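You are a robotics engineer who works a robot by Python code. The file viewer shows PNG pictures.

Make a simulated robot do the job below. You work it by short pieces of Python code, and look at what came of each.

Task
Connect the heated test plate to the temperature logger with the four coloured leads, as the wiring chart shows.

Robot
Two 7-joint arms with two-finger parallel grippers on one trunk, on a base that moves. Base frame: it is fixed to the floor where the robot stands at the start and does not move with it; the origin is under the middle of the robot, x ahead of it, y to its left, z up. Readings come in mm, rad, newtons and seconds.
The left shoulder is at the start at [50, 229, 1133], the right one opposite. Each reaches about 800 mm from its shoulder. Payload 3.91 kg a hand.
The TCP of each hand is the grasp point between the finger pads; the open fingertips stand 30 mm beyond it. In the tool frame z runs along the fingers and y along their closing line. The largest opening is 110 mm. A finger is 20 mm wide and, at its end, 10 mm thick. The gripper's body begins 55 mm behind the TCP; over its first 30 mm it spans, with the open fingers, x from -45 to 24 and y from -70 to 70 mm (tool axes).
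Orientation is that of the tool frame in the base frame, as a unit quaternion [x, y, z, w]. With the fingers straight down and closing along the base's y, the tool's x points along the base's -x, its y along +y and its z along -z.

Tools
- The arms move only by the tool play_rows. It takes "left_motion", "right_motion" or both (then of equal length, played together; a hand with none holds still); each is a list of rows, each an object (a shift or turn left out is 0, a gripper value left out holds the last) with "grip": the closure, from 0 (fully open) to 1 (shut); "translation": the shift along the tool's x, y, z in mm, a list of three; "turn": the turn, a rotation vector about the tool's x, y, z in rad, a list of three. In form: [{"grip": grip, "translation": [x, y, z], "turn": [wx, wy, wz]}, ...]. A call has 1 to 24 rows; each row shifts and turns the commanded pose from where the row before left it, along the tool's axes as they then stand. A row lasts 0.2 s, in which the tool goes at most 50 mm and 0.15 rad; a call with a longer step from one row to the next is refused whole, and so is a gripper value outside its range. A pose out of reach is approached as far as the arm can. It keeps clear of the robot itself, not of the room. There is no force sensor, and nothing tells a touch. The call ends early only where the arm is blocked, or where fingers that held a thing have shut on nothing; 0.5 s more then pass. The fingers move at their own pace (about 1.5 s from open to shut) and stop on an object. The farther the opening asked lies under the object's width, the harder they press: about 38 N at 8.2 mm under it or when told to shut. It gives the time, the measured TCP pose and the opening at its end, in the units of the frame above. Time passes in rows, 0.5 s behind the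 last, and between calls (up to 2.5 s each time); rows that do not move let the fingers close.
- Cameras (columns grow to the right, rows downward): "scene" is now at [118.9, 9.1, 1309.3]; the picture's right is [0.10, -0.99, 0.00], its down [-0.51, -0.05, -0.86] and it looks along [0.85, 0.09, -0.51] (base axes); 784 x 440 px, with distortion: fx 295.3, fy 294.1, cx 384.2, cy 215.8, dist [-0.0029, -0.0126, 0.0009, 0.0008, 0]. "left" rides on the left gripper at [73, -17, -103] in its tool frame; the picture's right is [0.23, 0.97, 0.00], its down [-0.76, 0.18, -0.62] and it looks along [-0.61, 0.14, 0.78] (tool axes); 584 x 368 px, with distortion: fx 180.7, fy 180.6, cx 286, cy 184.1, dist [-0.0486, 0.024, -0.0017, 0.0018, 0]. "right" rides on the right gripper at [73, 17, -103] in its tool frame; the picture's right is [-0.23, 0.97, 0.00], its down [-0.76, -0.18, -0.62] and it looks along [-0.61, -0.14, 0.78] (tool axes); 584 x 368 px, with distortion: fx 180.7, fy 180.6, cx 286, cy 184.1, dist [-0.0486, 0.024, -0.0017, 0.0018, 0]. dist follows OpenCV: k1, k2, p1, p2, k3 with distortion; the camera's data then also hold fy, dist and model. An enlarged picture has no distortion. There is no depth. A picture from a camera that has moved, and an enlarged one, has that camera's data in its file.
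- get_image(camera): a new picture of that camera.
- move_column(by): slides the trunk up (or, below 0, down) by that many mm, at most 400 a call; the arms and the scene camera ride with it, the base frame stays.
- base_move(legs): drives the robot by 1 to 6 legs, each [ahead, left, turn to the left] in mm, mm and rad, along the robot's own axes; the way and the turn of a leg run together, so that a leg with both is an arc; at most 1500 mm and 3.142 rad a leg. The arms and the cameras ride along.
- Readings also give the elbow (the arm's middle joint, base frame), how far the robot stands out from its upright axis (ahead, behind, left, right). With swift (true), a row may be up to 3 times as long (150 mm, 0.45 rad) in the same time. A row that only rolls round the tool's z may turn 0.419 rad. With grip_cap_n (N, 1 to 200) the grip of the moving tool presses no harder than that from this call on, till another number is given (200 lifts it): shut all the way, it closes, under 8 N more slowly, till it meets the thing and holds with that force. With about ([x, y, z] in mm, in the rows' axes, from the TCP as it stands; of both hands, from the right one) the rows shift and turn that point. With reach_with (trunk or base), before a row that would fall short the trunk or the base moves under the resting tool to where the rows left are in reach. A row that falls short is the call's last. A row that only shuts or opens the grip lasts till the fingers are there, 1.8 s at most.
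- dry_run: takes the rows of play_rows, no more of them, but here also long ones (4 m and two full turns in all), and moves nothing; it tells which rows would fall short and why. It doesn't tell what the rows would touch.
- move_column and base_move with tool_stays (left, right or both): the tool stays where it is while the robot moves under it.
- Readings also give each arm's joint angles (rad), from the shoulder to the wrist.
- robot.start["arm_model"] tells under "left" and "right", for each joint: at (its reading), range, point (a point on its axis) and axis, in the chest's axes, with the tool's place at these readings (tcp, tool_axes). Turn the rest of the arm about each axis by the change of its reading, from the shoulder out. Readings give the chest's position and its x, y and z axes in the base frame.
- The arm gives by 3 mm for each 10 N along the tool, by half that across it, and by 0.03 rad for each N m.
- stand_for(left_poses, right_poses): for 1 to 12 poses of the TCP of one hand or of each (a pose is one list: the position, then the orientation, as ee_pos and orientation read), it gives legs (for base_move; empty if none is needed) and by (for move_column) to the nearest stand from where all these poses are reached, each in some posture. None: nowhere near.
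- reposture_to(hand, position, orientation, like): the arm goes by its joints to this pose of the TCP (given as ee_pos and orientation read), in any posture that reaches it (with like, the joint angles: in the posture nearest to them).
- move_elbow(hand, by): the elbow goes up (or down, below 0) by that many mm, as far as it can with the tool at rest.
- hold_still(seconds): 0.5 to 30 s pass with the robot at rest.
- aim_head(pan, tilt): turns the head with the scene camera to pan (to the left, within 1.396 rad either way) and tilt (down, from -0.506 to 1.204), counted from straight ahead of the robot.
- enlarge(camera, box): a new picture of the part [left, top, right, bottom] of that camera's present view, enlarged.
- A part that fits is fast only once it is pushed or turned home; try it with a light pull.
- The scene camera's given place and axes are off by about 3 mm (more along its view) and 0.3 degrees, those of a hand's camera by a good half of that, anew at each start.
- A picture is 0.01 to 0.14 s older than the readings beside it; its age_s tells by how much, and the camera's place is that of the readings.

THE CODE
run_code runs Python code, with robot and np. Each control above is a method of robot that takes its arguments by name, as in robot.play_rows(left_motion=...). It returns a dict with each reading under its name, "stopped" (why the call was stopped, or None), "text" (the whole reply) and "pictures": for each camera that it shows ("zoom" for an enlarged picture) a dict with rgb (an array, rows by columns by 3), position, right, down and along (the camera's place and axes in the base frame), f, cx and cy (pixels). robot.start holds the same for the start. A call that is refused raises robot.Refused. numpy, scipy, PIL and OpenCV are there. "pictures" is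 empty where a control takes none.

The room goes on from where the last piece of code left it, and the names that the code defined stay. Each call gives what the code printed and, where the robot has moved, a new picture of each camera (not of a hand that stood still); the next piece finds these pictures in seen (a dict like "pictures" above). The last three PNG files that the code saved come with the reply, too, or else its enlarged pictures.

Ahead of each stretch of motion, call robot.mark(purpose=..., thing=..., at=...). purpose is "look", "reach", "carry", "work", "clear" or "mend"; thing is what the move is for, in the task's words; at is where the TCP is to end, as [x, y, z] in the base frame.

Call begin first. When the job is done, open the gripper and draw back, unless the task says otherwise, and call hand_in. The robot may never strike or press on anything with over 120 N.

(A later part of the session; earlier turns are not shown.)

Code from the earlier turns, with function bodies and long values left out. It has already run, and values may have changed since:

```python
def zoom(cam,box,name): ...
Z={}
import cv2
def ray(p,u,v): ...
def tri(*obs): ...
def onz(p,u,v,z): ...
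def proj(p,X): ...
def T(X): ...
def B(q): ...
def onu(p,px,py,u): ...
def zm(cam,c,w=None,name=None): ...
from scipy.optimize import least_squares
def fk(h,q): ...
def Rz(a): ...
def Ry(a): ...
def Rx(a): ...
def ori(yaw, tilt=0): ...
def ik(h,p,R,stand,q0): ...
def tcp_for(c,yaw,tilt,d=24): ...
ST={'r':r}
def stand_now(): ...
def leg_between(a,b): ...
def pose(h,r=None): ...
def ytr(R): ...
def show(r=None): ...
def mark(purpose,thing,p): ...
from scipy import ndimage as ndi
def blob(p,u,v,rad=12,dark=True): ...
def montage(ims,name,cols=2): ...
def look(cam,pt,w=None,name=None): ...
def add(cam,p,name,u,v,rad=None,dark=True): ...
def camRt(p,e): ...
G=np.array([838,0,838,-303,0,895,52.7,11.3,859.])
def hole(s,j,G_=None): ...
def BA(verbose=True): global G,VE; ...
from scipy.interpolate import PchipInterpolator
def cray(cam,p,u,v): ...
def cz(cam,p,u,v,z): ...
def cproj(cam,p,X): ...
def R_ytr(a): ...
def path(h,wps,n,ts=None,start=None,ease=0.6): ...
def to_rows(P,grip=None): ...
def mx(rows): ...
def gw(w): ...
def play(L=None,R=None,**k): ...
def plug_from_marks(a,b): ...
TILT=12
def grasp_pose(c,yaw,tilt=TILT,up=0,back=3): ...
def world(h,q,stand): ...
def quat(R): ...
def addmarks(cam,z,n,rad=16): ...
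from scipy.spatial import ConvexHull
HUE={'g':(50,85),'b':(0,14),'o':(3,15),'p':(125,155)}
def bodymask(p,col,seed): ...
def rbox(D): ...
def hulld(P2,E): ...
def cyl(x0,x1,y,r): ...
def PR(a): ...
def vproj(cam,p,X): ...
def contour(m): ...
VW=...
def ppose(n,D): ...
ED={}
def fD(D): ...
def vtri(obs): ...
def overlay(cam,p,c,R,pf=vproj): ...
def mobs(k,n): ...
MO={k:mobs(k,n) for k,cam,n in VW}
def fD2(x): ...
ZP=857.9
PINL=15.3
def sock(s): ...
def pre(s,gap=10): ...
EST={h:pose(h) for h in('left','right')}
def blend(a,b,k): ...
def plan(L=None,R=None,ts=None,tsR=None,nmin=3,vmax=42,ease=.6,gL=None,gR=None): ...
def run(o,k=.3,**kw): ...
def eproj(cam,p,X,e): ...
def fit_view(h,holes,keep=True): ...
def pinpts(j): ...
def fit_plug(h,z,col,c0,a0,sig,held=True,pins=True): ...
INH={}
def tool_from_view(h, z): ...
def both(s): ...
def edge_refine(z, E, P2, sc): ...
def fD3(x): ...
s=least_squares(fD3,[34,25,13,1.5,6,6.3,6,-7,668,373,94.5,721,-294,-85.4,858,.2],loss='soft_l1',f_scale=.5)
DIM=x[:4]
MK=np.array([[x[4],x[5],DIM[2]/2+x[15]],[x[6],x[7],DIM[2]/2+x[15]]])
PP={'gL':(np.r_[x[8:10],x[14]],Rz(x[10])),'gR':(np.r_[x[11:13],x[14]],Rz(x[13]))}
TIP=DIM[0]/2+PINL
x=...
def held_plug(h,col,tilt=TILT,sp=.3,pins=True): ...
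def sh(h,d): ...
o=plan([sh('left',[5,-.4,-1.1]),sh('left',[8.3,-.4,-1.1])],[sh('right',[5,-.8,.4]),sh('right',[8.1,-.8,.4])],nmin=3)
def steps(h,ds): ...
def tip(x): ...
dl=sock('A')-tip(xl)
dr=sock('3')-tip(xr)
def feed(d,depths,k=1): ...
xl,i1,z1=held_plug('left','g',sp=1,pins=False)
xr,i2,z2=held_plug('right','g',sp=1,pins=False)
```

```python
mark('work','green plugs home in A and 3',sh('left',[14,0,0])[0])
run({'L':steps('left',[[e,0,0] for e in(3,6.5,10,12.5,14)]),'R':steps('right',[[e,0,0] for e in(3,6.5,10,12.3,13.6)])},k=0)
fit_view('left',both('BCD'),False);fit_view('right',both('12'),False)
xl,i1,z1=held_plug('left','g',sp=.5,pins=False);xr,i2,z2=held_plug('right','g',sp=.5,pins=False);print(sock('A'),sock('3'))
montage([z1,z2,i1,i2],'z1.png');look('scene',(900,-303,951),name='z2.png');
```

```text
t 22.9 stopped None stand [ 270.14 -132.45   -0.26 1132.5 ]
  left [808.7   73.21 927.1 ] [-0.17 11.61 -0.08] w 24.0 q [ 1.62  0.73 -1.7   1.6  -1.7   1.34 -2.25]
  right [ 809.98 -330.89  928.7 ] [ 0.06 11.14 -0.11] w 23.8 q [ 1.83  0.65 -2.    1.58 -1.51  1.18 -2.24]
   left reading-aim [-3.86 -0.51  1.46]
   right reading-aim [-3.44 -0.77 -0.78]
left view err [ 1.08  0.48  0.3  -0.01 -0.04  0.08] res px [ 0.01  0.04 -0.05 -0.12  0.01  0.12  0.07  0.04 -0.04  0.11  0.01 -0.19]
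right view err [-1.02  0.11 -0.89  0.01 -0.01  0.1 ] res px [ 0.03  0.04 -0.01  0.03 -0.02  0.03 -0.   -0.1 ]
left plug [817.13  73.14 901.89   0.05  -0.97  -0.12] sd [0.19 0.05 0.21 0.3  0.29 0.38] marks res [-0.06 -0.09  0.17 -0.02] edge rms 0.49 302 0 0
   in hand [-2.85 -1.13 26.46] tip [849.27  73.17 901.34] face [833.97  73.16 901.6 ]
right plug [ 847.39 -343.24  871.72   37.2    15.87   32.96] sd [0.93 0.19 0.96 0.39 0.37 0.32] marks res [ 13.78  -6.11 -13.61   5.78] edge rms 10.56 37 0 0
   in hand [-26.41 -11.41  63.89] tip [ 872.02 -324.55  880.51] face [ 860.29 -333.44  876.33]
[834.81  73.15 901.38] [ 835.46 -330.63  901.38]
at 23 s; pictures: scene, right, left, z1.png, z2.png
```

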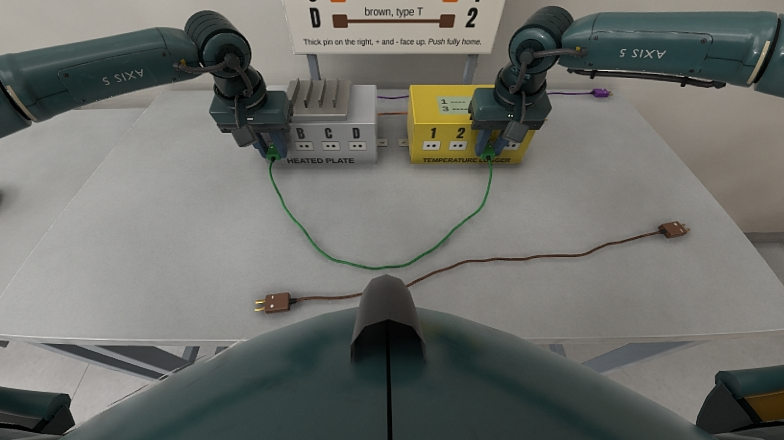

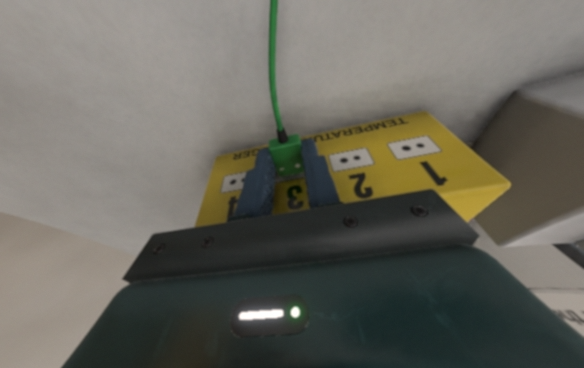

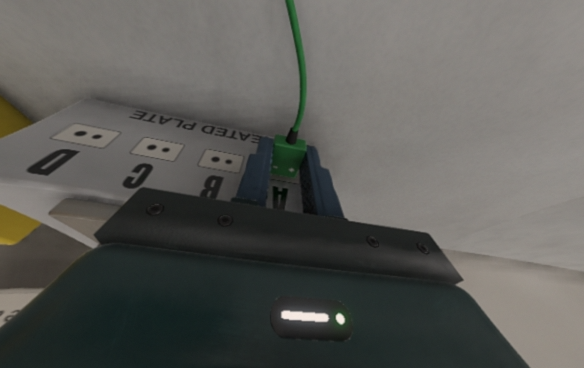

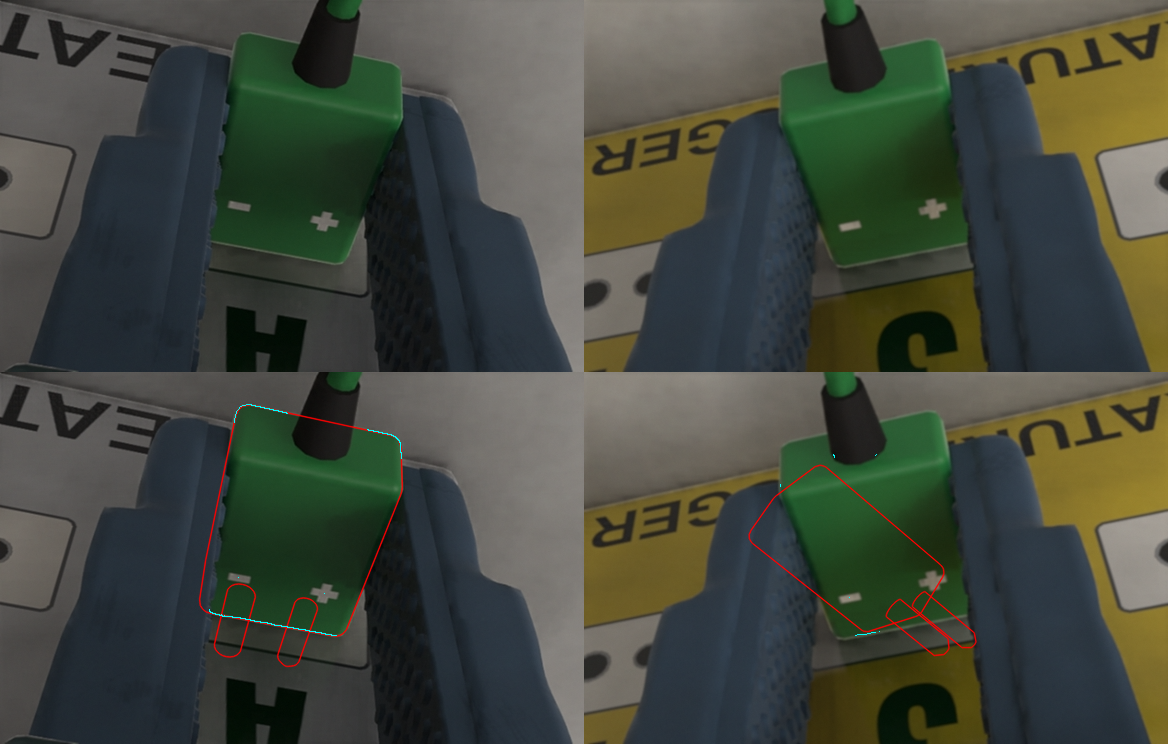

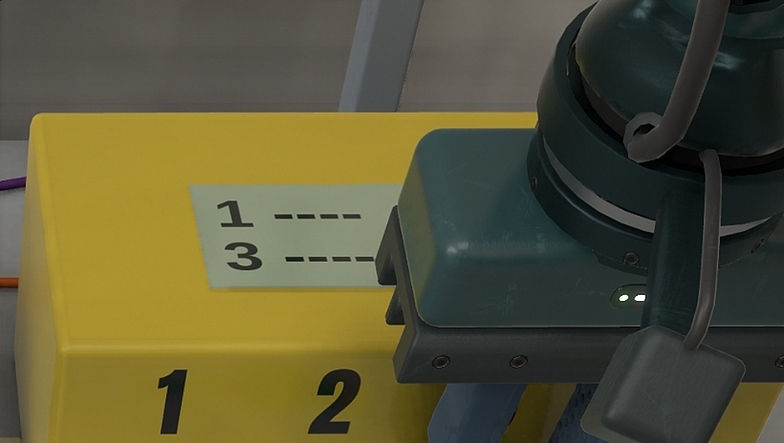

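```python
def find_marks(z,m,pred,sc):
    g=ndi.gaussian_filter(z['rgb'].min(2).astype(float),.7);me=ndi.binary_erosion(m,iterations=max(1,int(sc*.8)))
    gs=ndi.gaussian_filter(g,sc*.5)-ndi.gaussian_filter(g,sc*1.6);yy,xx=np.mgrid[:g.shape[0],:g.shape[1]];out=[]
    for q in pred:
        near=(np.hypot(xx-q[0],yy-q[1])<5.5*sc)&me;i=np.argmax(np.where(near,gs,-1e9))
        near=(np.hypot(xx-xx.flat[i],yy-yy.flat[i])<3.6*sc)&me
        lab,_=ndi.label((g>(np.median(g[near])+g.flat[i])/2)&near);k=lab==lab.flat[i];out.append([xx[k].mean(),yy[k].mean()])
    return np.array(out)
def fit_plug(h,z,col,c0,a0,sig,held=True,pins=True,mask=None):
    c,a=np.array(c0,float),np.array(a0,float);x0=np.r_[c,a];x=x0.copy();sig=np.array(sig,float)
    pr=lambda X,x:vproj(h,z,X@PR(x[3:]).T+x[:3])
    m=bodymask(z,col,pr(np.array([-4,0,6.5]),x)) if mask is None else mask;sc=np.linalg.norm(np.diff(pr(MK,x),axis=0))/13.4
    mo=find_marks(z,m,pr(MK,x),sc)
    x=least_squares(lambda x:np.r_[(pr(MK,x)-mo).ravel(),(x-x0)/np.minimum(sig,[5,5,.5,5,.3,.3])],x).x
    E0=contour(m)
    hsv=cv2.cvtColor(cv2.GaussianBlur(z['rgb'],(0,0),.6),cv2.COLOR_RGB2HSV);pm=(hsv[...,0]>=12)&(hsv[...,0]<=30)&(hsv[...,1]>95)&~m;P0=contour(pm)
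    for tol in(1.2,.5):
        keep=(np.abs(hulld(pr(rbox(DIM),x),E0))<tol*sc+.5)&(hulld(pr(cyl(-17,-60,0,5.5),x),E0)>0)
        if col in 'bo':
            for j in(0,1): keep&=hulld(pr(pinpts(j),x),E0)>sc*.7
        if held:
            for sy in(1,-1): keep&=hulld(pr(np.array([[a_,sy*b_,c_] for a_ in(-14,16) for b_ in(10.8,20) for c_ in(-4,12)]),x),E0)>0
        E=E0[keep]
        PE=[P0[(np.abs(hulld(pr(pinpts(j),x),P0))<tol*sc*.7)&(hulld(pr(rbox(DIM),x),P0)>sc*.7)] if pins else P0[:0] for j in(0,1)]
        f=lambda x:np.r_[(pr(MK,x)-mo).ravel()/.3,hulld(pr(rbox(DIM),x),E)/3,hulld(pr(pinpts(0),x),PE[0])/5,hulld(pr(pinpts(1),x),PE[1])/5,(x-x0)/sig]
        r_=least_squares(f,x);x=r_.x
    print(h,'plug',x,'marks res',(pr(MK,x)-mo).ravel(),'edge rms %.2f'%np.std(hulld(pr(rbox(DIM),x),E)),len(E),len(PE[0]),len(PE[1]))
    im=overlay(h,z,x[:3],PR(x[3:]))
    for e in np.r_[E,PE[0],PE[1],mo]: im[int(e[1]),int(e[0])]=(0,255,255)
    ST['mo']=(mo-[z['cx'],z['cy']])/z['f']*1000
    return x,im
def seated(h,col,s,holes,gap0=0,held=True):
    fit_view(h,holes,False);c=sock(s)-[DIM[0]/2+gap0,0,0];z=look(h,c+[5,0,0],w=110)
    x,im=fit_plug(h,z,col,c,[0,0,0],[5,.3,.05,.5,.2,.3],held=held,pins=False)
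    gap=sock(s)[0]-x[0]-DIM[0]/2;print('   ==',s,'gap %.2f'%gap,'marks mrad',ST['mo'].ravel());return gap,z,im
a=seated('left','g','A',both('BCD'));b=seated('right','g','3',both('12'));montage([a[2],b[2]],'z1.png')
```

```text
left view err [ 1.06  0.48  0.27 -0.01 -0.02  0.08] res px [-0.01  0.01 -0.01 -0.1  -0.03  0.14  0.08  0.04 -0.07  0.11  0.04 -0.2 ]
left plug [817.6   73.26 901.39   0.11  -0.23  -0.  ] marks res [-0.1  -0.47  0.4  -0.36] edge rms 0.57 297 0 0
   == A gap 0.37 marks mrad [ 29.89 -78.58 -59.79 -94.85]
right view err [-1.01  0.11 -0.89  0.01 -0.01  0.1 ] res px [-0.01  0.04  0.04  0.02 -0.02  0.06 -0.01 -0.12]
right plug [ 818.52 -330.47  901.38   -0.1    -0.28   -0.13] marks res [-0.2  -0.37  0.17 -0.43] edge rms 0.57 293 0 0
   == 3 gap 0.10 marks mrad [  63.48 -101.63  -23.19  -83.67]
at 23 s; pictures: z1.png
```

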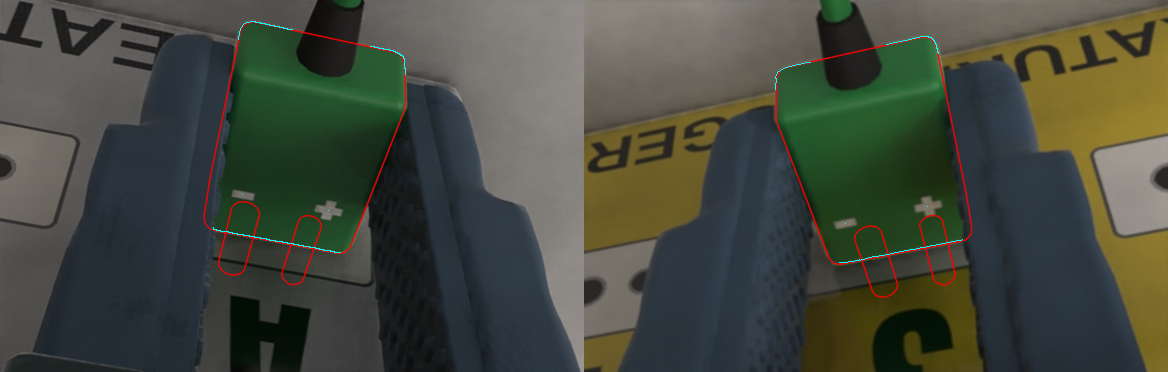

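```python
mark('work','green plugs home in A and 3',sh('left',[2,0,0])[0])
run({'L':steps('left',[[e,0,0] for e in(1.2,2.4)]),'R':steps('right',[[e,0,0] for e in(1,2)])},k=0)
a=seated('left','g','A',both('BCD'));b=seated('right','g','3',both('12'));montage([a[1],b[1]],'z1.png');look('scene',(900,-303,951),name='z2.png');
```

```text
t 23.4 stopped None stand [ 270.05 -132.41   -0.26 1132.4 ]
  left [809.1   73.14 926.9 ] [-0.19 11.53  0.06] w 24.0 q [ 1.62  0.73 -1.7   1.59 -1.69  1.35 -2.26]
  right [ 810.42 -330.87  928.7 ] [ 0.28 10.91 -0.09] w 23.8 q [ 1.83  0.65 -2.    1.57 -1.51  1.18 -2.25]
   left reading-aim [-5.86 -0.59  1.26]
   right reading-aim [-4.99 -0.76 -0.78]
left view err [-0.08 -0.7  -1.66 -0.01  0.15 -0.06] res px [ 0.09  0.05  0.12 -0.08 -0.29  0.01 -0.09 -0.05  0.06  0.16  0.07 -0.09]
left plug [818.37  73.29 901.41   0.14  -0.16   0.01] marks res [-0.11 -0.55  0.43 -0.52] edge rms 0.66 307 0 0
   == A gap -0.40 marks mrad [ 29.97 -78.66 -59.59 -94.77]
right view err [-1.03  0.12 -0.8   0.02  0.    0.12] res px [ 0.1   0.07 -0.08  0.01 -0.08  0.01  0.06 -0.09]
right plug [ 819.11 -330.46  901.37   -0.05   -0.35   -0.17] marks res [-0.26 -0.27  0.24 -0.49] edge rms 0.54 290 0 0
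   == 3 gap -0.48 marks mrad [  63.61 -101.82  -23.19  -83.64]
at 23 s; pictures: scene, z1.png, z2.png
```

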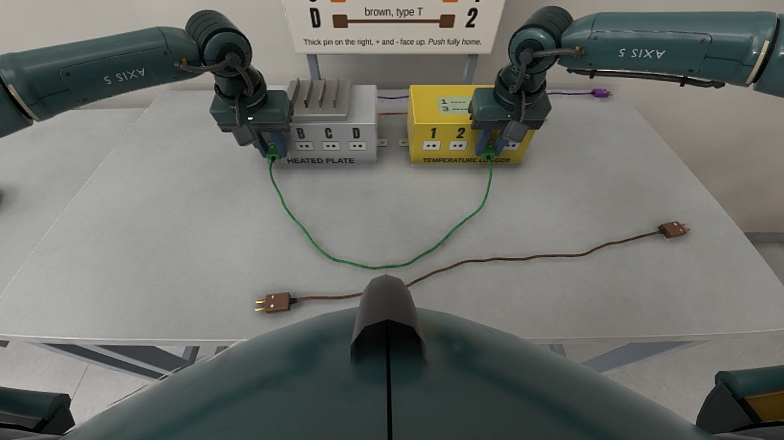

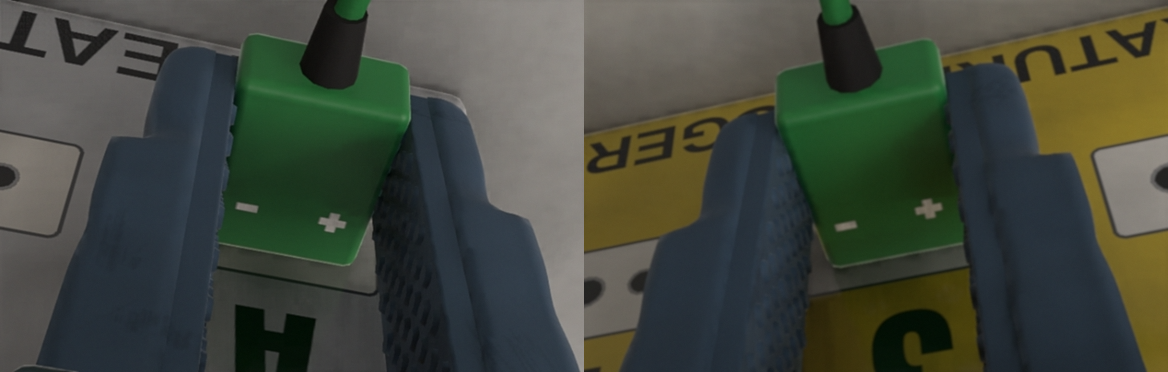

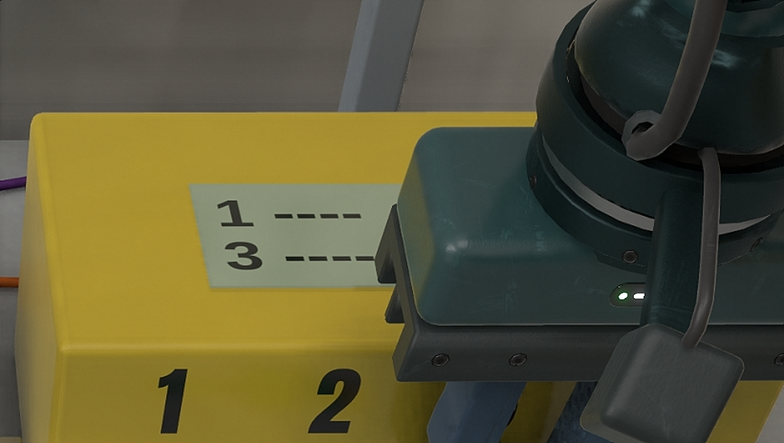

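```python
run({'L':steps('left',[[e,0,0] for e in(.8,1.6)]),'R':steps('right',[[e,0,0] for e in(1,2)])},k=0)
a=seated('left','g','A',both('BCD'));b=seated('right','g','3',both('12'));montage([a[1],b[1]],'z1.png');look('scene',(900,-303,951),name='z2.png');
```

```text
t 24.0 stopped None stand [ 269.92 -132.46   -0.26 1132.5 ]
  left [809.1   73.14 926.9 ] [-0.08 11.3   0.1 ] w 24.0 q [ 1.61  0.72 -1.7   1.58 -1.69  1.35 -2.26]
  right [ 811.55 -331.29  929.5 ] [ 0.16 10.91 -0.08] w 23.8 q [ 1.82  0.65 -2.    1.56 -1.51  1.19 -2.25]
   left reading-aim [-7.46 -0.59  1.26]
   right reading-aim [-5.86 -1.17  0.02]
left view err [ 0.1  -0.65 -1.43  0.    0.06 -0.03] res px [ 0.1  -0.13  0.05 -0.15 -0.18  0.3  -0.09  0.21  0.05 -0.04  0.06 -0.16]
left plug [818.51  73.29 901.4   -0.01  -0.25   0.03] marks res [-0.05 -0.51  0.4  -0.51] edge rms 0.64 304 0 0
   == A gap -0.54 marks mrad [ 29.94 -78.65 -59.59 -94.77]
right view err [-1.26 -0.77 -0.21  0.02 -0.01  0.07] res px [ 0.06  0.06 -0.06 -0.03 -0.03  0.07  0.02 -0.11]
right plug [ 818.61 -334.    901.15   12.31    1.12    4.98] marks res [ 15.89   0.26 -13.98   2.49] edge rms 3.59 144 0 0
   == 3 gap 0.01 marks mrad [  24.68 -106.27  -23.49  -83.58]
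at 24 s; pictures: scene, z1.png, z2.png
```

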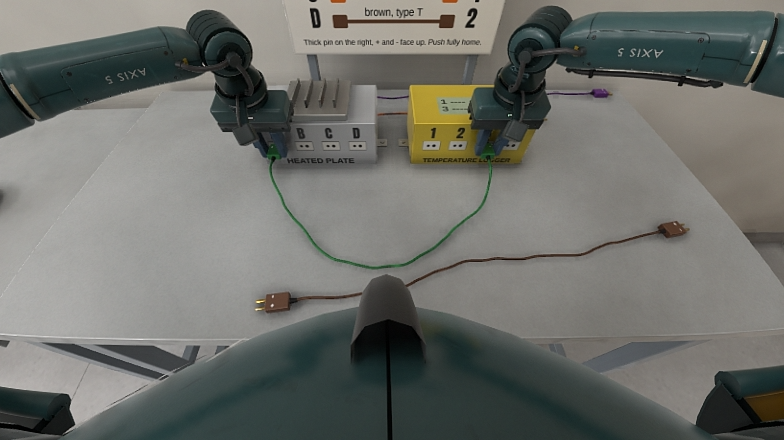

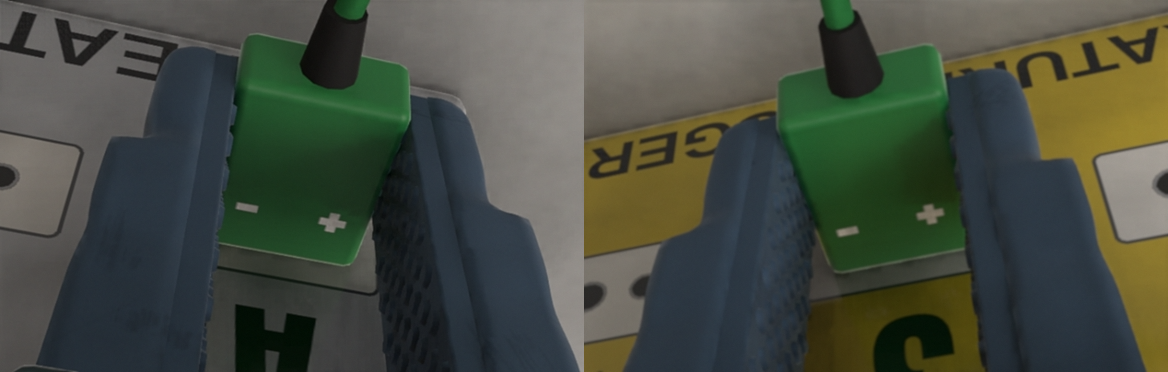

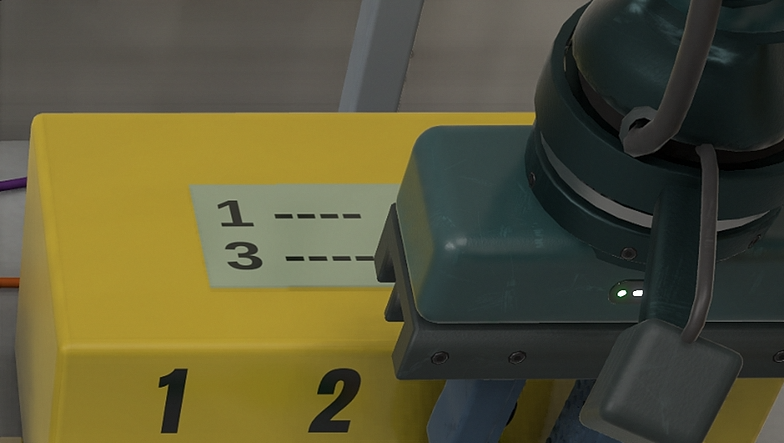

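```python
HUE['g']=(33,88)
b=seated('right','g','3',both('12'))
mark('work','light pull on the green plugs',sh('left',[-8.6,0,0])[0])
run({'L':steps('left',[[e,0,0] for e in(-4,-7.2,-8.6)]),'R':steps('right',[[e,0,0] for e in(-4,-6.8,-8.2)])},k=0)
a=seated('left','g','A',both('BCD'));b=seated('right','g','3',both('12'));montage([a[1],b[1]],'z1.png')
Z['bL6']=look('scene',(537,21,858));Z['bR6']=look('scene',(660,-630,858));montage([Z['bL6'],Z['bR6']],'z2.png',1)
```

```text
right view err [-1.24 -0.78 -0.21  0.02 -0.01  0.07] res px [ 0.02  0.05 -0.01 -0.01 -0.    0.06 -0.01 -0.1 ]
right plug [ 819.17 -330.56  901.39   -0.05   -0.33   -0.2 ] marks res [-0.51 -0.37  0.43 -0.63] edge rms 0.60 291 0 0
   == 3 gap -0.54 marks mrad [  63.71 -101.7   -23.49  -83.58]
t 24.8 stopped None stand [ 267.21 -131.64    0.02 1131.5 ]
  left [808.83  73.26 926.5 ] [-0.14 11.96 -0.16] w 24.0 q [ 1.62  0.74 -1.7   1.61 -1.71  1.34 -2.24]
  right [ 811.07 -331.39  929.  ] [ 0.17 11.67  0.11] w 23.8 q [ 1.83  0.66 -2.    1.6  -1.53  1.18 -2.23]
   left reading-aim [ 0.87 -0.46  0.86]
   right reading-aim [ 1.85 -1.28 -0.48]
left view err [ 1.31  0.58 -0.08  0.02 -0.04 -0.09] res px [-0.   -0.01 -0.05 -0.14  0.08  0.17  0.05 -0.02 -0.11  0.12  0.03 -0.12]
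left plug [818.26  73.22 901.39   0.09  -0.09   0.01] marks res [-0.05 -0.26  0.24 -0.23] edge rms 0.51 304 0 0
   == A gap -0.29 marks mrad [ 29.92 -78.51 -59.74 -94.81]
right view err [-1.37  0.41 -0.28  0.01 -0.01  0.13] res px [ 0.05  0.06 -0.04  0.02 -0.01  0.04 -0.01 -0.13]
right plug [ 818.84 -330.41  901.37   -0.17   -0.21   -0.1 ] marks res [-0.06 -0.16  0.17 -0.2 ] edge rms 0.49 293 0 0
   == 3 gap -0.22 marks mrad [  63.55 -101.61  -23.24  -83.7 ]
at 25 s; pictures: scene, z1.png, z2.png
```

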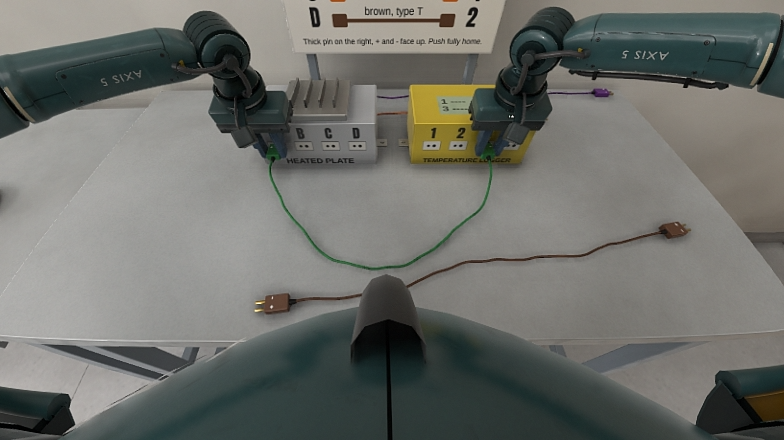

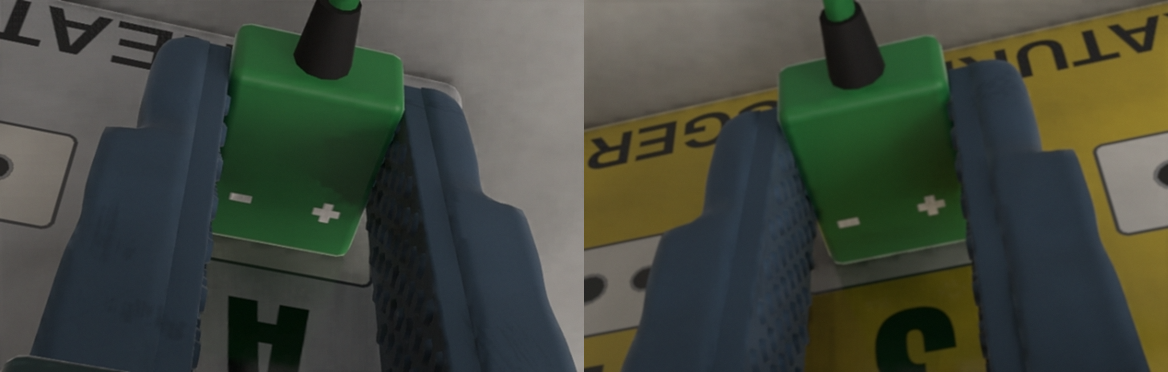

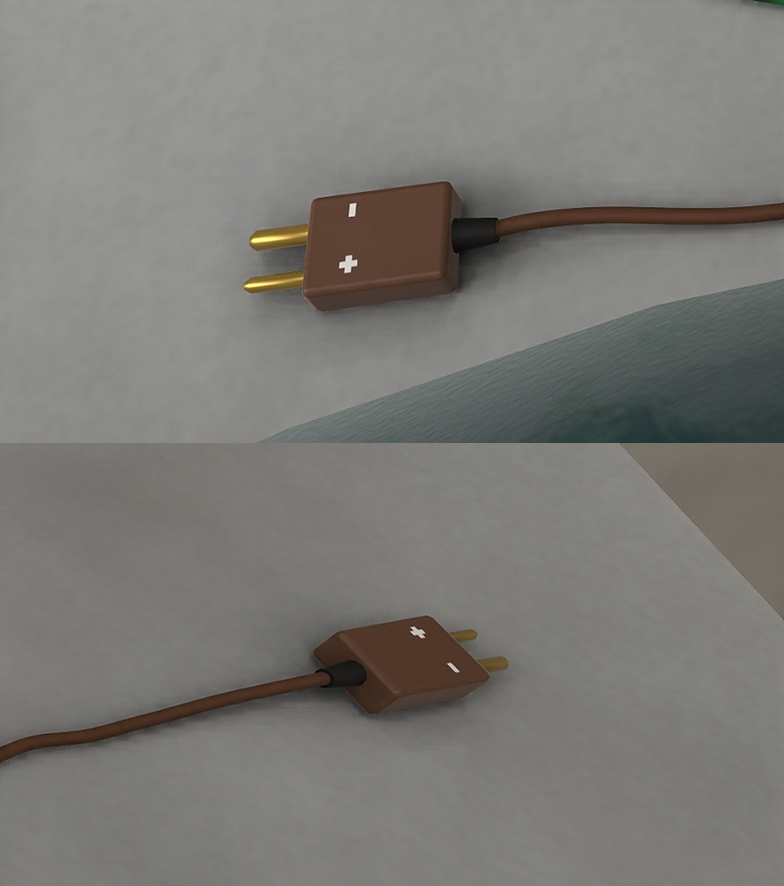

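```python
def free_plug(cam,z,col,a,b):
    pa=cz(cam,z,*a,864.65);pb=cz(cam,z,*b,864.65);d=pb-pa;yaw=np.degrees(np.arctan2(d[0],-d[1]))-.8
    c=(pa+pb)/2-Rz(yaw)@MK.mean(0)
    return fit_plug(cam,z,col,np.r_[c[:2],ZP],[yaw,0,0],[10,10,.05,10,.1,.1],held=False)
fit_view('scene',both('CD1'),False)
bl,i1=free_plug('scene',Z['bL6'],'b',(348,264),(352,210));br,i2=free_plug('scene',Z['bR6'],'b',(418,189),(453,224));montage([i1,i2],'z1.png',1)
def out(h,d=30): return EST[h][0]+[1.3,0,0]-EST[h][1][:,2]*d,EST[h][1]
wl=[out('left',32),grasp_pose((700,55,960),40),grasp_pose(bl[:3],bl[3],up=22)]
wr=[out('right',32),grasp_pose((745,-470,960),-32),grasp_pose(br[:3],br[3],up=22)]
o=plan(wl,wr,ts=[0,.13,.52,1]);print(len(o['L']))
print(robot.dry_run(left_motion=o['L'],right_motion=o['R'])['text'])
print(robot.dry_run(left_motion=to_rows([EST['left']]+wl+[grasp_pose(bl[:3],bl[3]),grasp_pose((680,-40,930),50),pre('D')]),right_motion=to_rows([EST['right']]+wr+[grasp_pose(br[:3],br[3]),grasp_pose((730,-450,930),-40),pre('2')]))['text'])
```

```text
scene view err [ 0.11 -0.27  0.26  0.01  0.01  0.01] res px [ 0.02  0.15  0.04  0.24 -0.07 -0.32  0.01 -0.23 -0.07  0.1   0.08  0.04]
scene plug [536.72  20.83 857.9   97.87  -0.01  -0.01] marks res [ 0.19 -0.13 -0.09  0.01] edge rms 0.42 488 132 143
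scene plug [ 663.59 -636.01  857.9   -79.22   -0.01   -0.01] marks res [ 0.04 -0.02 -0.16  0.06] edge rms 0.35 420 20 22
22
every row is in reach
every row is in reach
at 25 s; pictures: scene, z1.png
```

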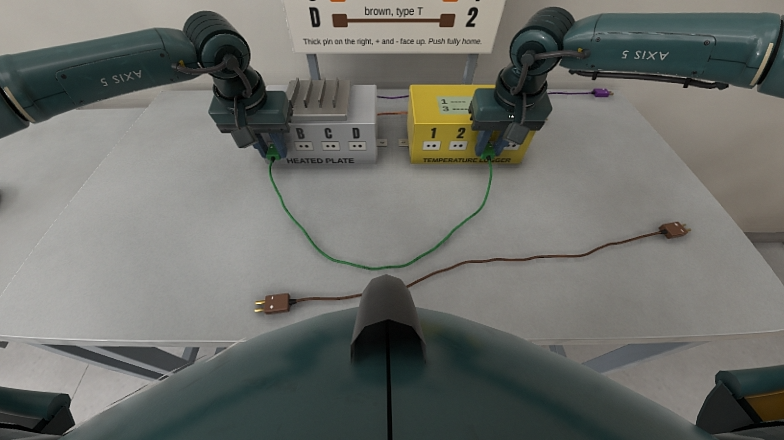

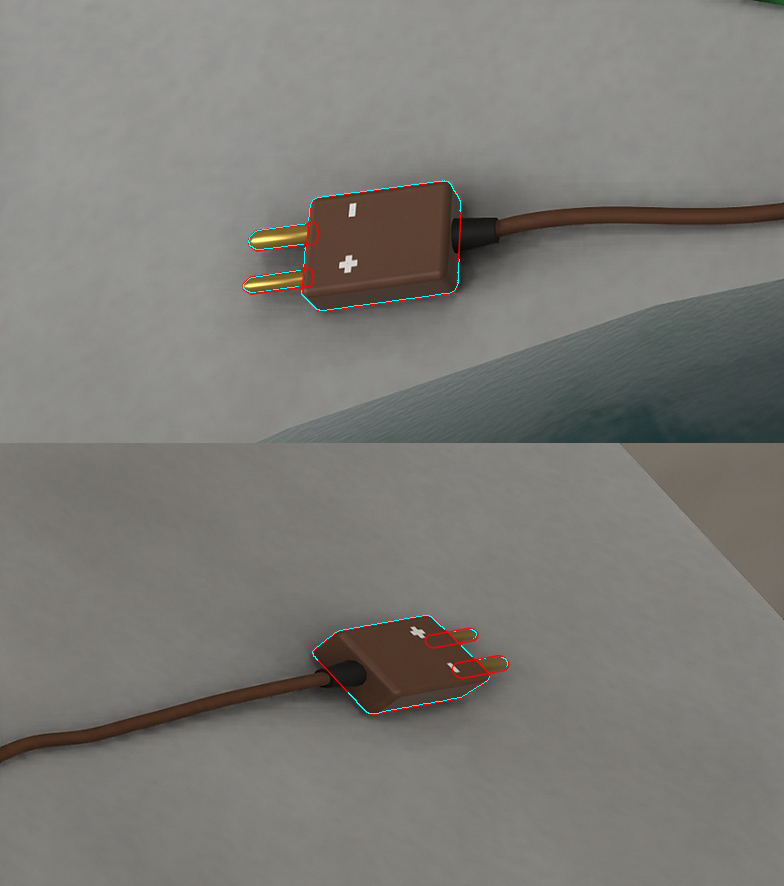

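```python
def release(w=40,hands='LR',d=1.3):
    o={}
    for k,h in(('L','left'),('R','right')):
        if k in hands: o[k]=steps(h,[[d,0,0]])+[{'grip':gw(w)}]
    return run(o,k=0)
def out(h,d=30): return EST[h][0]-EST[h][1][:,2]*d,EST[h][1]
mark('clear','green plugs',out('left')[0]);release(42)
wl=[out('left',28),grasp_pose((700,55,960),42),grasp_pose(bl[:3]+[4,1,0],bl[3]-3,up=28),grasp_pose(bl[:3],bl[3],up=.5)]
wr=[out('right',28),grasp_pose((745,-470,960),-34),grasp_pose(br[:3]+[1,4,0],br[3]+3,up=28),grasp_pose(br[:3],br[3],up=.5)]
o=plan(wl,wr,ts=[0,.12,.46,.84,1],ease=.4,gL=gw(50),gR=gw(50));print(len(o['L']))
mark('reach','brown lead, both plugs',wl[-1][0]);run(o)
def near_plug(h,col,x0,name=None):
    z=look(h,x0[:3]+PR(x0[3:])@[4,0,0],w=120)
    x,im=fit_plug(h,z,col,x0[:3],x0[3:],[5,5,3,5,.2,.2],held=False);p,R=pose(h)
    print('   in tool',R.T@(x[:3]-p),'yaw diff %.2f'%(x[3]-ytr(R)[0]));return x,im
a,i1=near_plug('left','b',bl);b,i2=near_plug('right','b',br);montage([i1,i2],'z1.png')
```

```text
t 26.3 stopped None stand [ 266.9  -131.61    0.02 1131.6 ]
  left [809.65  72.88 925.4 ] [-0.14 11.96 -0.16] w 41.7 q [ 1.61  0.74 -1.7   1.61 -1.71  1.34 -2.25]
  right [ 812.02 -330.51  930.1 ] [ 0.17 11.67  0.11] w 41.6 q [ 1.83  0.66 -2.    1.59 -1.53  1.18 -2.23]
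   left reading-aim [ 0.39 -0.84 -0.24]
   right reading-aim [ 1.51 -0.4   0.62]
25
Traceback (most recent call last):
  File "code40", line 12, in <module>
    mark('reach','brown lead, both plugs',wl[-1][0]);run(o)
                                                     ~~~^^^
  File "code28", line 12, in run
    st=play(**o,**kw)
  File "code18", line 31, in play
    ST['r']=robot.play_rows(**a,**k);show();return ST['r']['stopped']
            ~~~~~~~~~~~~~~~^^^^^^^^^
Refused: the rows must be a list of 1 to 24 entries
at 26 s; pictures: scene, right, left
```

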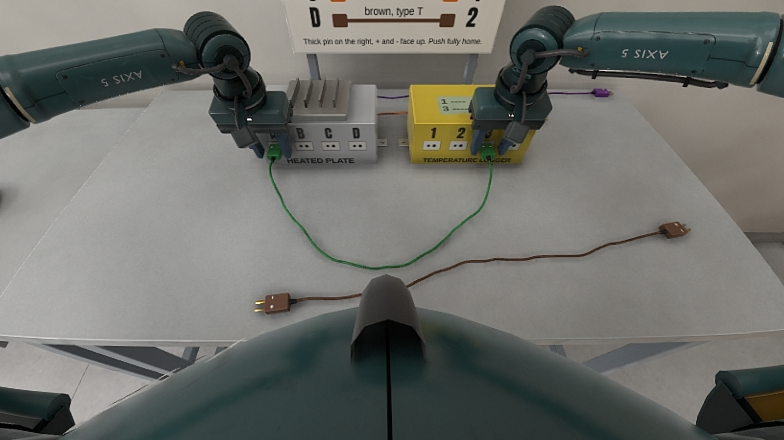

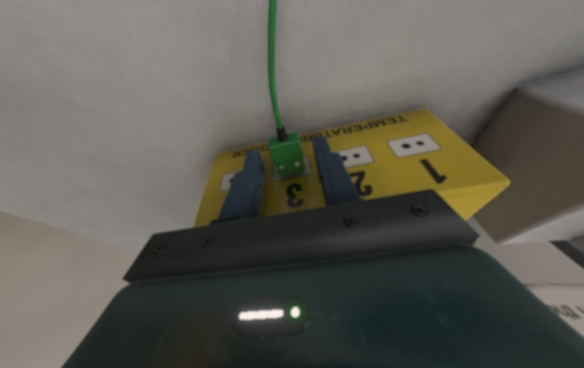

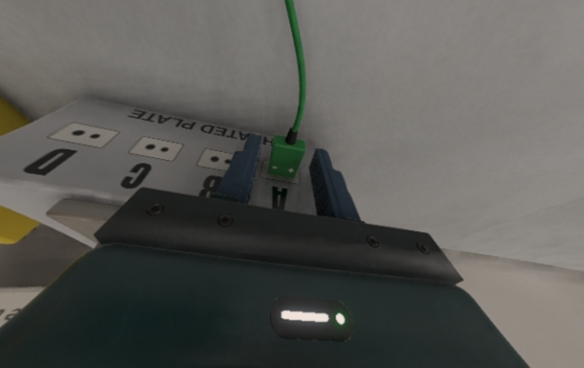

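```python
a=seated('left','g','A',both('CD'),held=False);b=seated('right','g','3',both('1')+[('2',0)],held=False)
def plan(L=None,R=None,ts=None,tsR=None,vmax=42,v0=9,v1=7,acc=9,gL=None,gR=None,wmax=.143):
    S=np.linspace(0,1,601);Y={}
    for k,h,w,t in(('L','left',L,ts),('R','right',R,tsR or ts)):
        if not w: continue
        X=np.array([np.r_[p,ytr(R_)] for p,R_ in [EST[h]]+list(w)]);X[:,3]=np.degrees(np.unwrap(np.radians(X[:,3])))
        if t is None:
            d=np.linalg.norm(np.diff(X,axis=0)*[1,1,1,2,2,2],axis=1)**.7+1e-6;t=np.r_[0,np.cumsum(d)]/d.sum()
        Y[k]=PchipInterpolator(t,X)
    ds=np.max([np.maximum(np.linalg.norm(np.diff(y(S)[:,:3],axis=0),axis=1),np.radians(np.linalg.norm(np.diff(y(S)[:,3:],axis=0),axis=1))*vmax/wmax) for y in Y.values()],0)+1e-9
    c=np.cumsum(ds)-ds/2;v=np.minimum(vmax,np.minimum(np.sqrt((v0/2)**2+2*acc*c),np.sqrt((v1/2)**2+2*acc*.7*(ds.sum()-c))))
    t=np.r_[0,np.cumsum(ds/v)];n=int(np.ceil(t[-1]));s=np.interp(np.linspace(0,t[-1],n+1),t,S)
    ST['path']={k:y(s) for k,y in Y.items()}
    o={k:to_rows([(y[:3],R_ytr(y[3:])) for y in ST['path'][k]],gL if k=='L' else gR) for k in Y};print('rows',n,[mx(v) for v in o.values()]);return o
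def near_plug(h,col,x0,name=None):
    z=look(h,x0[:3]+PR(x0[3:])@[4,0,0],w=120)
    x,im=fit_plug(h,z,col,x0[:3],x0[3:],[5,5,3,5,.2,.2],held=False);p,R=pose(h)
    print('   in tool',R.T@(x[:3]-p),'yaw diff %.2f'%(x[3]-ytr(R)[0]));return x,im
o=plan(wl,wr,ts=[0,.12,.46,.84,1],gL=gw(50),gR=gw(50))
mark('reach','brown lead, both plugs',wl[-1][0]);run(o)
a,i1=near_plug('left','b',bl);b,i2=near_plug('right','b',br);montage([i1,i2],'z1.png')
```

```text
left view err [ 0.29 -0.07 -0.77  0.   -0.01 -0.  ] res px [-0.01  0.01  0.01 -0.06  0.02  0.17 -0.02 -0.13]
left plug [818.24  73.19 901.3    0.49  -0.41   0.76] marks res [ 0.28  0.08  0.42 -0.4 ] edge rms 0.64 773 0 0
   == A gap -0.28 marks mrad [ 27.01 -76.04 -62.94 -92.34]
right view err [-1.62 -0.17 -0.85  0.01 -0.01  0.04] res px [ 0.04  0.03 -0.03  0.   -0.01 -0.03]
right plug [ 818.89 -330.41  901.41   -0.23   -0.46    0.09] marks res [-0.56 -0.    0.11 -0.13] edge rms 0.99 779 0 0
   == 3 gap -0.27 marks mrad [  61.42 -111.03  -26.02  -93.13]
rows 18 [(np.float64(27.0), np.float64(0.14)), (np.float64(29.4), np.float64(0.114))]
t 30.2 stopped None stand [ 266.9  -131.61    0.02 1130.4 ]
  left [537.93  11.7  885.1 ] [97.9  11.92 -0.04] w 49.8 q [ 1.58  0.64 -1.82  2.38 -1.68  1.6   0.32]
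  right [ 664.05 -628.63  885.3 ] [-79.12  12.07   0.12] w 49.6 q [ 1.99  1.44 -2.22  1.8  -1.78  1.37 -1.38]
   left reading-aim [ 0.05 -0.7   0.78]
   right reading-aim [ 2.06 -0.97  0.98]
left plug [537.37  18.82 859.68  98.1   -0.16  -0.05] marks res [ 0.52  0.06 -0.6   0.2 ] edge rms 1.06 815 61 60
   in tool [-1.72 -0.4  26.35] yaw diff 0.20
right plug [ 665.12 -636.09  856.94  -79.12   -0.12   -0.22] marks res [-0.36 -0.14 -0.49  0.17] edge rms 0.51 627 47 70
   in tool [-1.44 -0.42 29.31] yaw diff 0.01
at 30 s; pictures: scene, right, left, z1.png
```

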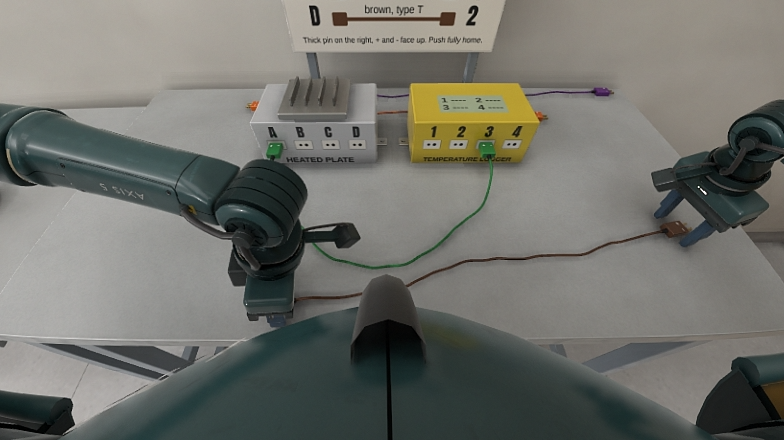

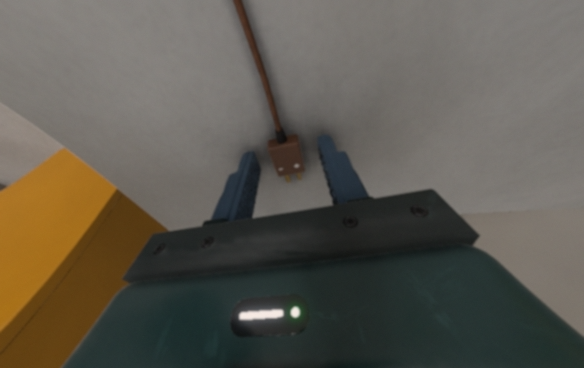

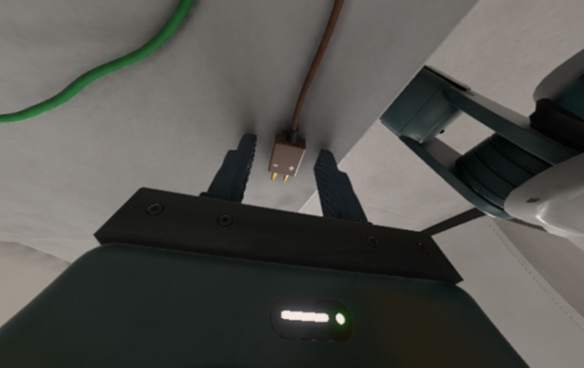

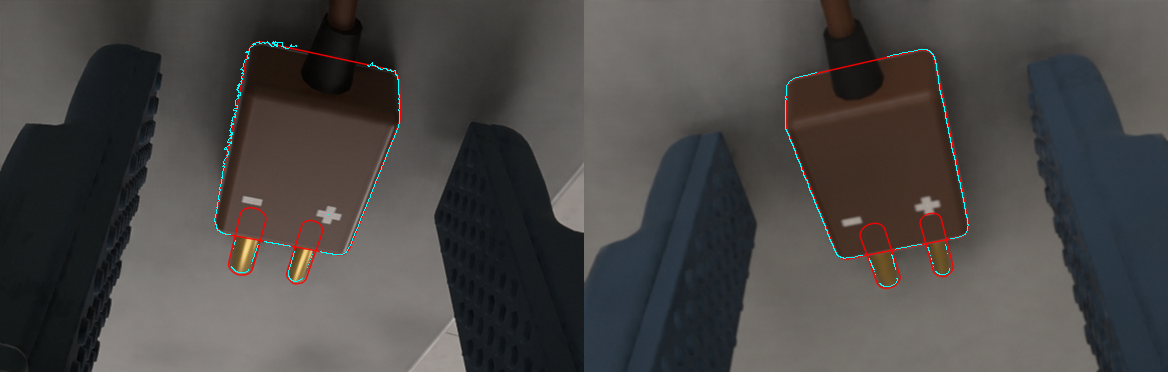

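```python
Z['body']=zm('left',(480,100),w=240,name='z2.png')
mark('reach','brown lead, both plugs',sh('right',[0,0,-1.8])[0])
run({'L':steps('left',[[0,0,-.3]])+[{'grip':1.}],'R':steps('right',[[0,0,-1.8]])+[{'grip':1.}]})
assert 22<ST['r']['left_grip_width']<26 and 22<ST['r']['right_grip_width']<26
def above(s,gap,up,yaw=0): return grasp_pose(sock(s)-[TIP+gap,0,-up],yaw)
wl=[grasp_pose((542,16,890),93),grasp_pose((670,-40,960),42),above('D',18,32,2),pre('D',5)]
wr=[grasp_pose((666,-622,890),-75),grasp_pose((730,-420,965),-32),above('2',18,36,-1),pre('2',5)]
o=plan(wl,wr,ts=[0,.13,.5,.85,1])
mark('carry','brown lead to plate D and logger 2',wl[-1][0]);run(o)
montage([look('left',sock('D')-[22,0,0],w=130),look('right',sock('2')-[22,0,0],w=130)],'z1.png')
```

```text
t 31.1 stopped None stand [ 266.9  -131.61    0.02 1130.4 ]
  left [537.42  10.61 885.1 ] [97.9  11.92 -0.04] w 23.9 q [ 1.57  0.64 -1.82  2.38 -1.69  1.59  0.32]
  right [ 663.48 -627.48  884.1 ] [-79.12  12.07   0.12] w 23.8 q [ 1.99  1.44 -2.22  1.8  -1.78  1.36 -1.38]
   left reading-aim [-0.47 -1.58  0.85]
   right reading-aim [0.87 0.47 1.29]
rows 18 [(np.float64(24.5), np.float64(0.14)), (np.float64(36.0), np.float64(0.119))]
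t 35.3 stopped None stand [ 266.9  -131.61    0.02 1131.9 ]
  left [788.77 -83.02 926.8 ] [ 0.3  11.75 -0.04] w 23.9 q [ 1.6   0.36 -1.67  1.53 -1.74  1.41 -1.94]
  right [ 789.6  -279.31  926.9 ] [-0.29 11.86 -0.  ] w 23.8 q [ 1.76  0.59 -1.9   1.66 -1.61  1.24 -2.06]
   left reading-aim [-0.62 -0.16 -0.5 ]
   right reading-aim [-0.14 -0.68 -0.4 ]
at 35 s; pictures: scene, right, left, z2.png, z1.png
```

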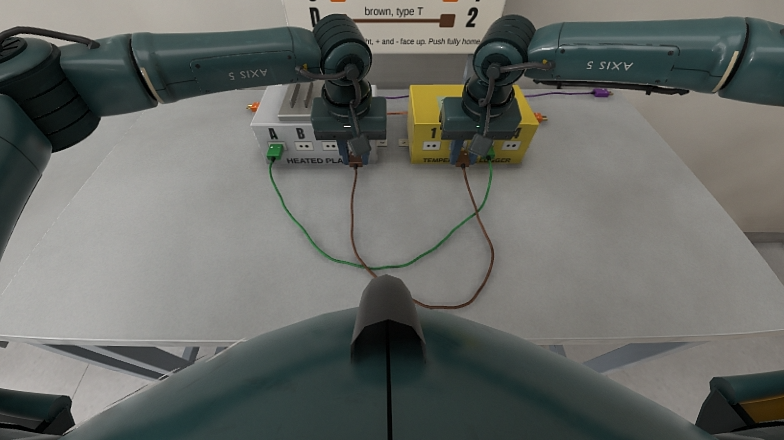

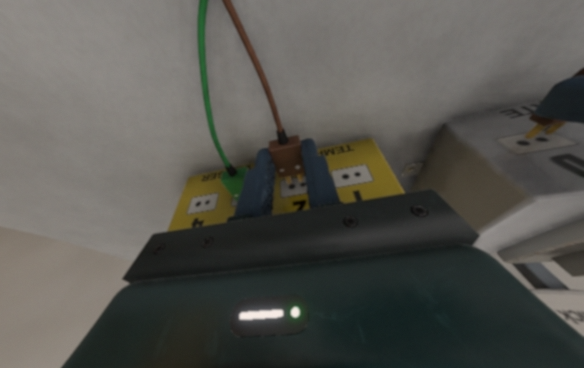

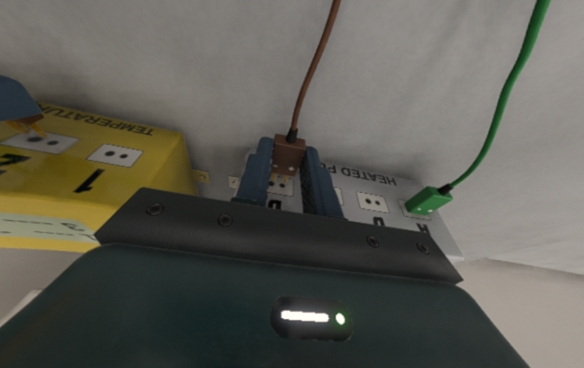

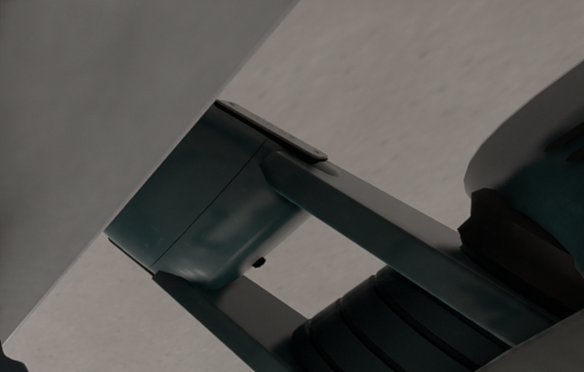

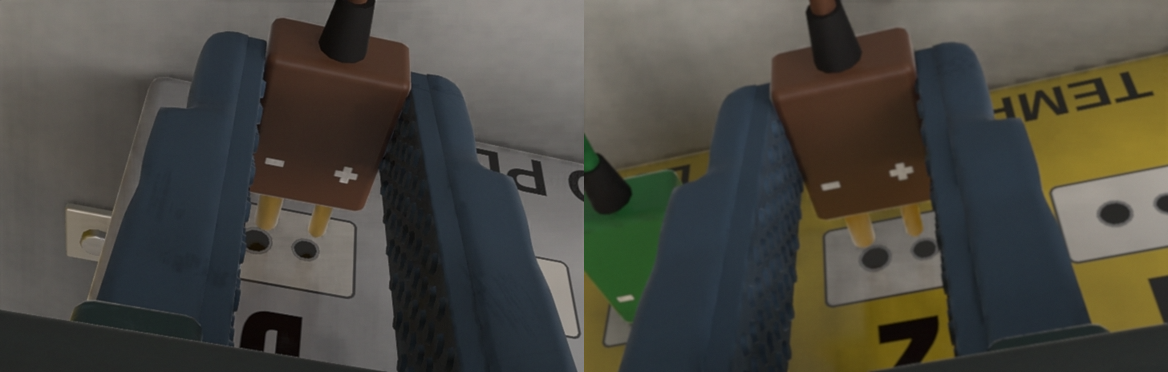

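```python
G[1]=-4.74;G[3]=-304.74;G[0]=834.95;G[2]=835.39
HUE['b']=(0,16)
fit_view('left',[('D',0)]+both('B1'));fit_view('right',[('2',1)]+both('14'))
xl,i1,z1=held_plug('left','b',tilt=11.95);xr,i2,z2=held_plug('right','b',tilt=12.03)
dl=sock('D')-tip(xl);dr=sock('2')-tip(xr);print(dl,dr)
c1=look('right',tip(xl));c2=look('left',tip(xr))
montage([i1,i2,overlay('right',c1,xl[:3],PR(xl[3:])),overlay('left',c2,xr[:3],PR(xr[3:]))],'z1.png')
```

```text
left view err [-0.52  0.02 -1.33  0.02 -0.09 -0.03] res px [-0.01  0.1  -0.08 -0.02  0.09 -0.06  0.13  0.02 -0.12 -0.05]
right view err [-0.46 -0.84 -0.94  0.02 -0.01  0.09] res px [ 0.09  0.39  0.03 -0.12 -0.08 -0.07 -0.03 -0.05 -0.01 -0.12]
left plug [798.91 -82.05 900.09   0.5   -0.44  -0.14] marks res [-0.09 -0.12  0.22  0.01] edge rms 0.43 212 73 81
   in hand [-5.15  1.88 29.24] tip [831.05 -81.77 899.85] face [815.75 -81.91 899.97]
right plug [ 798.24 -279.54  900.49   -0.41   -0.47    0.06] marks res [-0.34 -0.22  0.32 -0.24] edge rms 0.60 216 83 68
   in hand [-4.39 -0.04 27.81] tip [ 830.38 -279.77  900.23] face [ 815.08 -279.66  900.35]
[ 4.01 -0.97  1.53] [4.97 1.03 1.15]
at 35 s; pictures: z1.png
```

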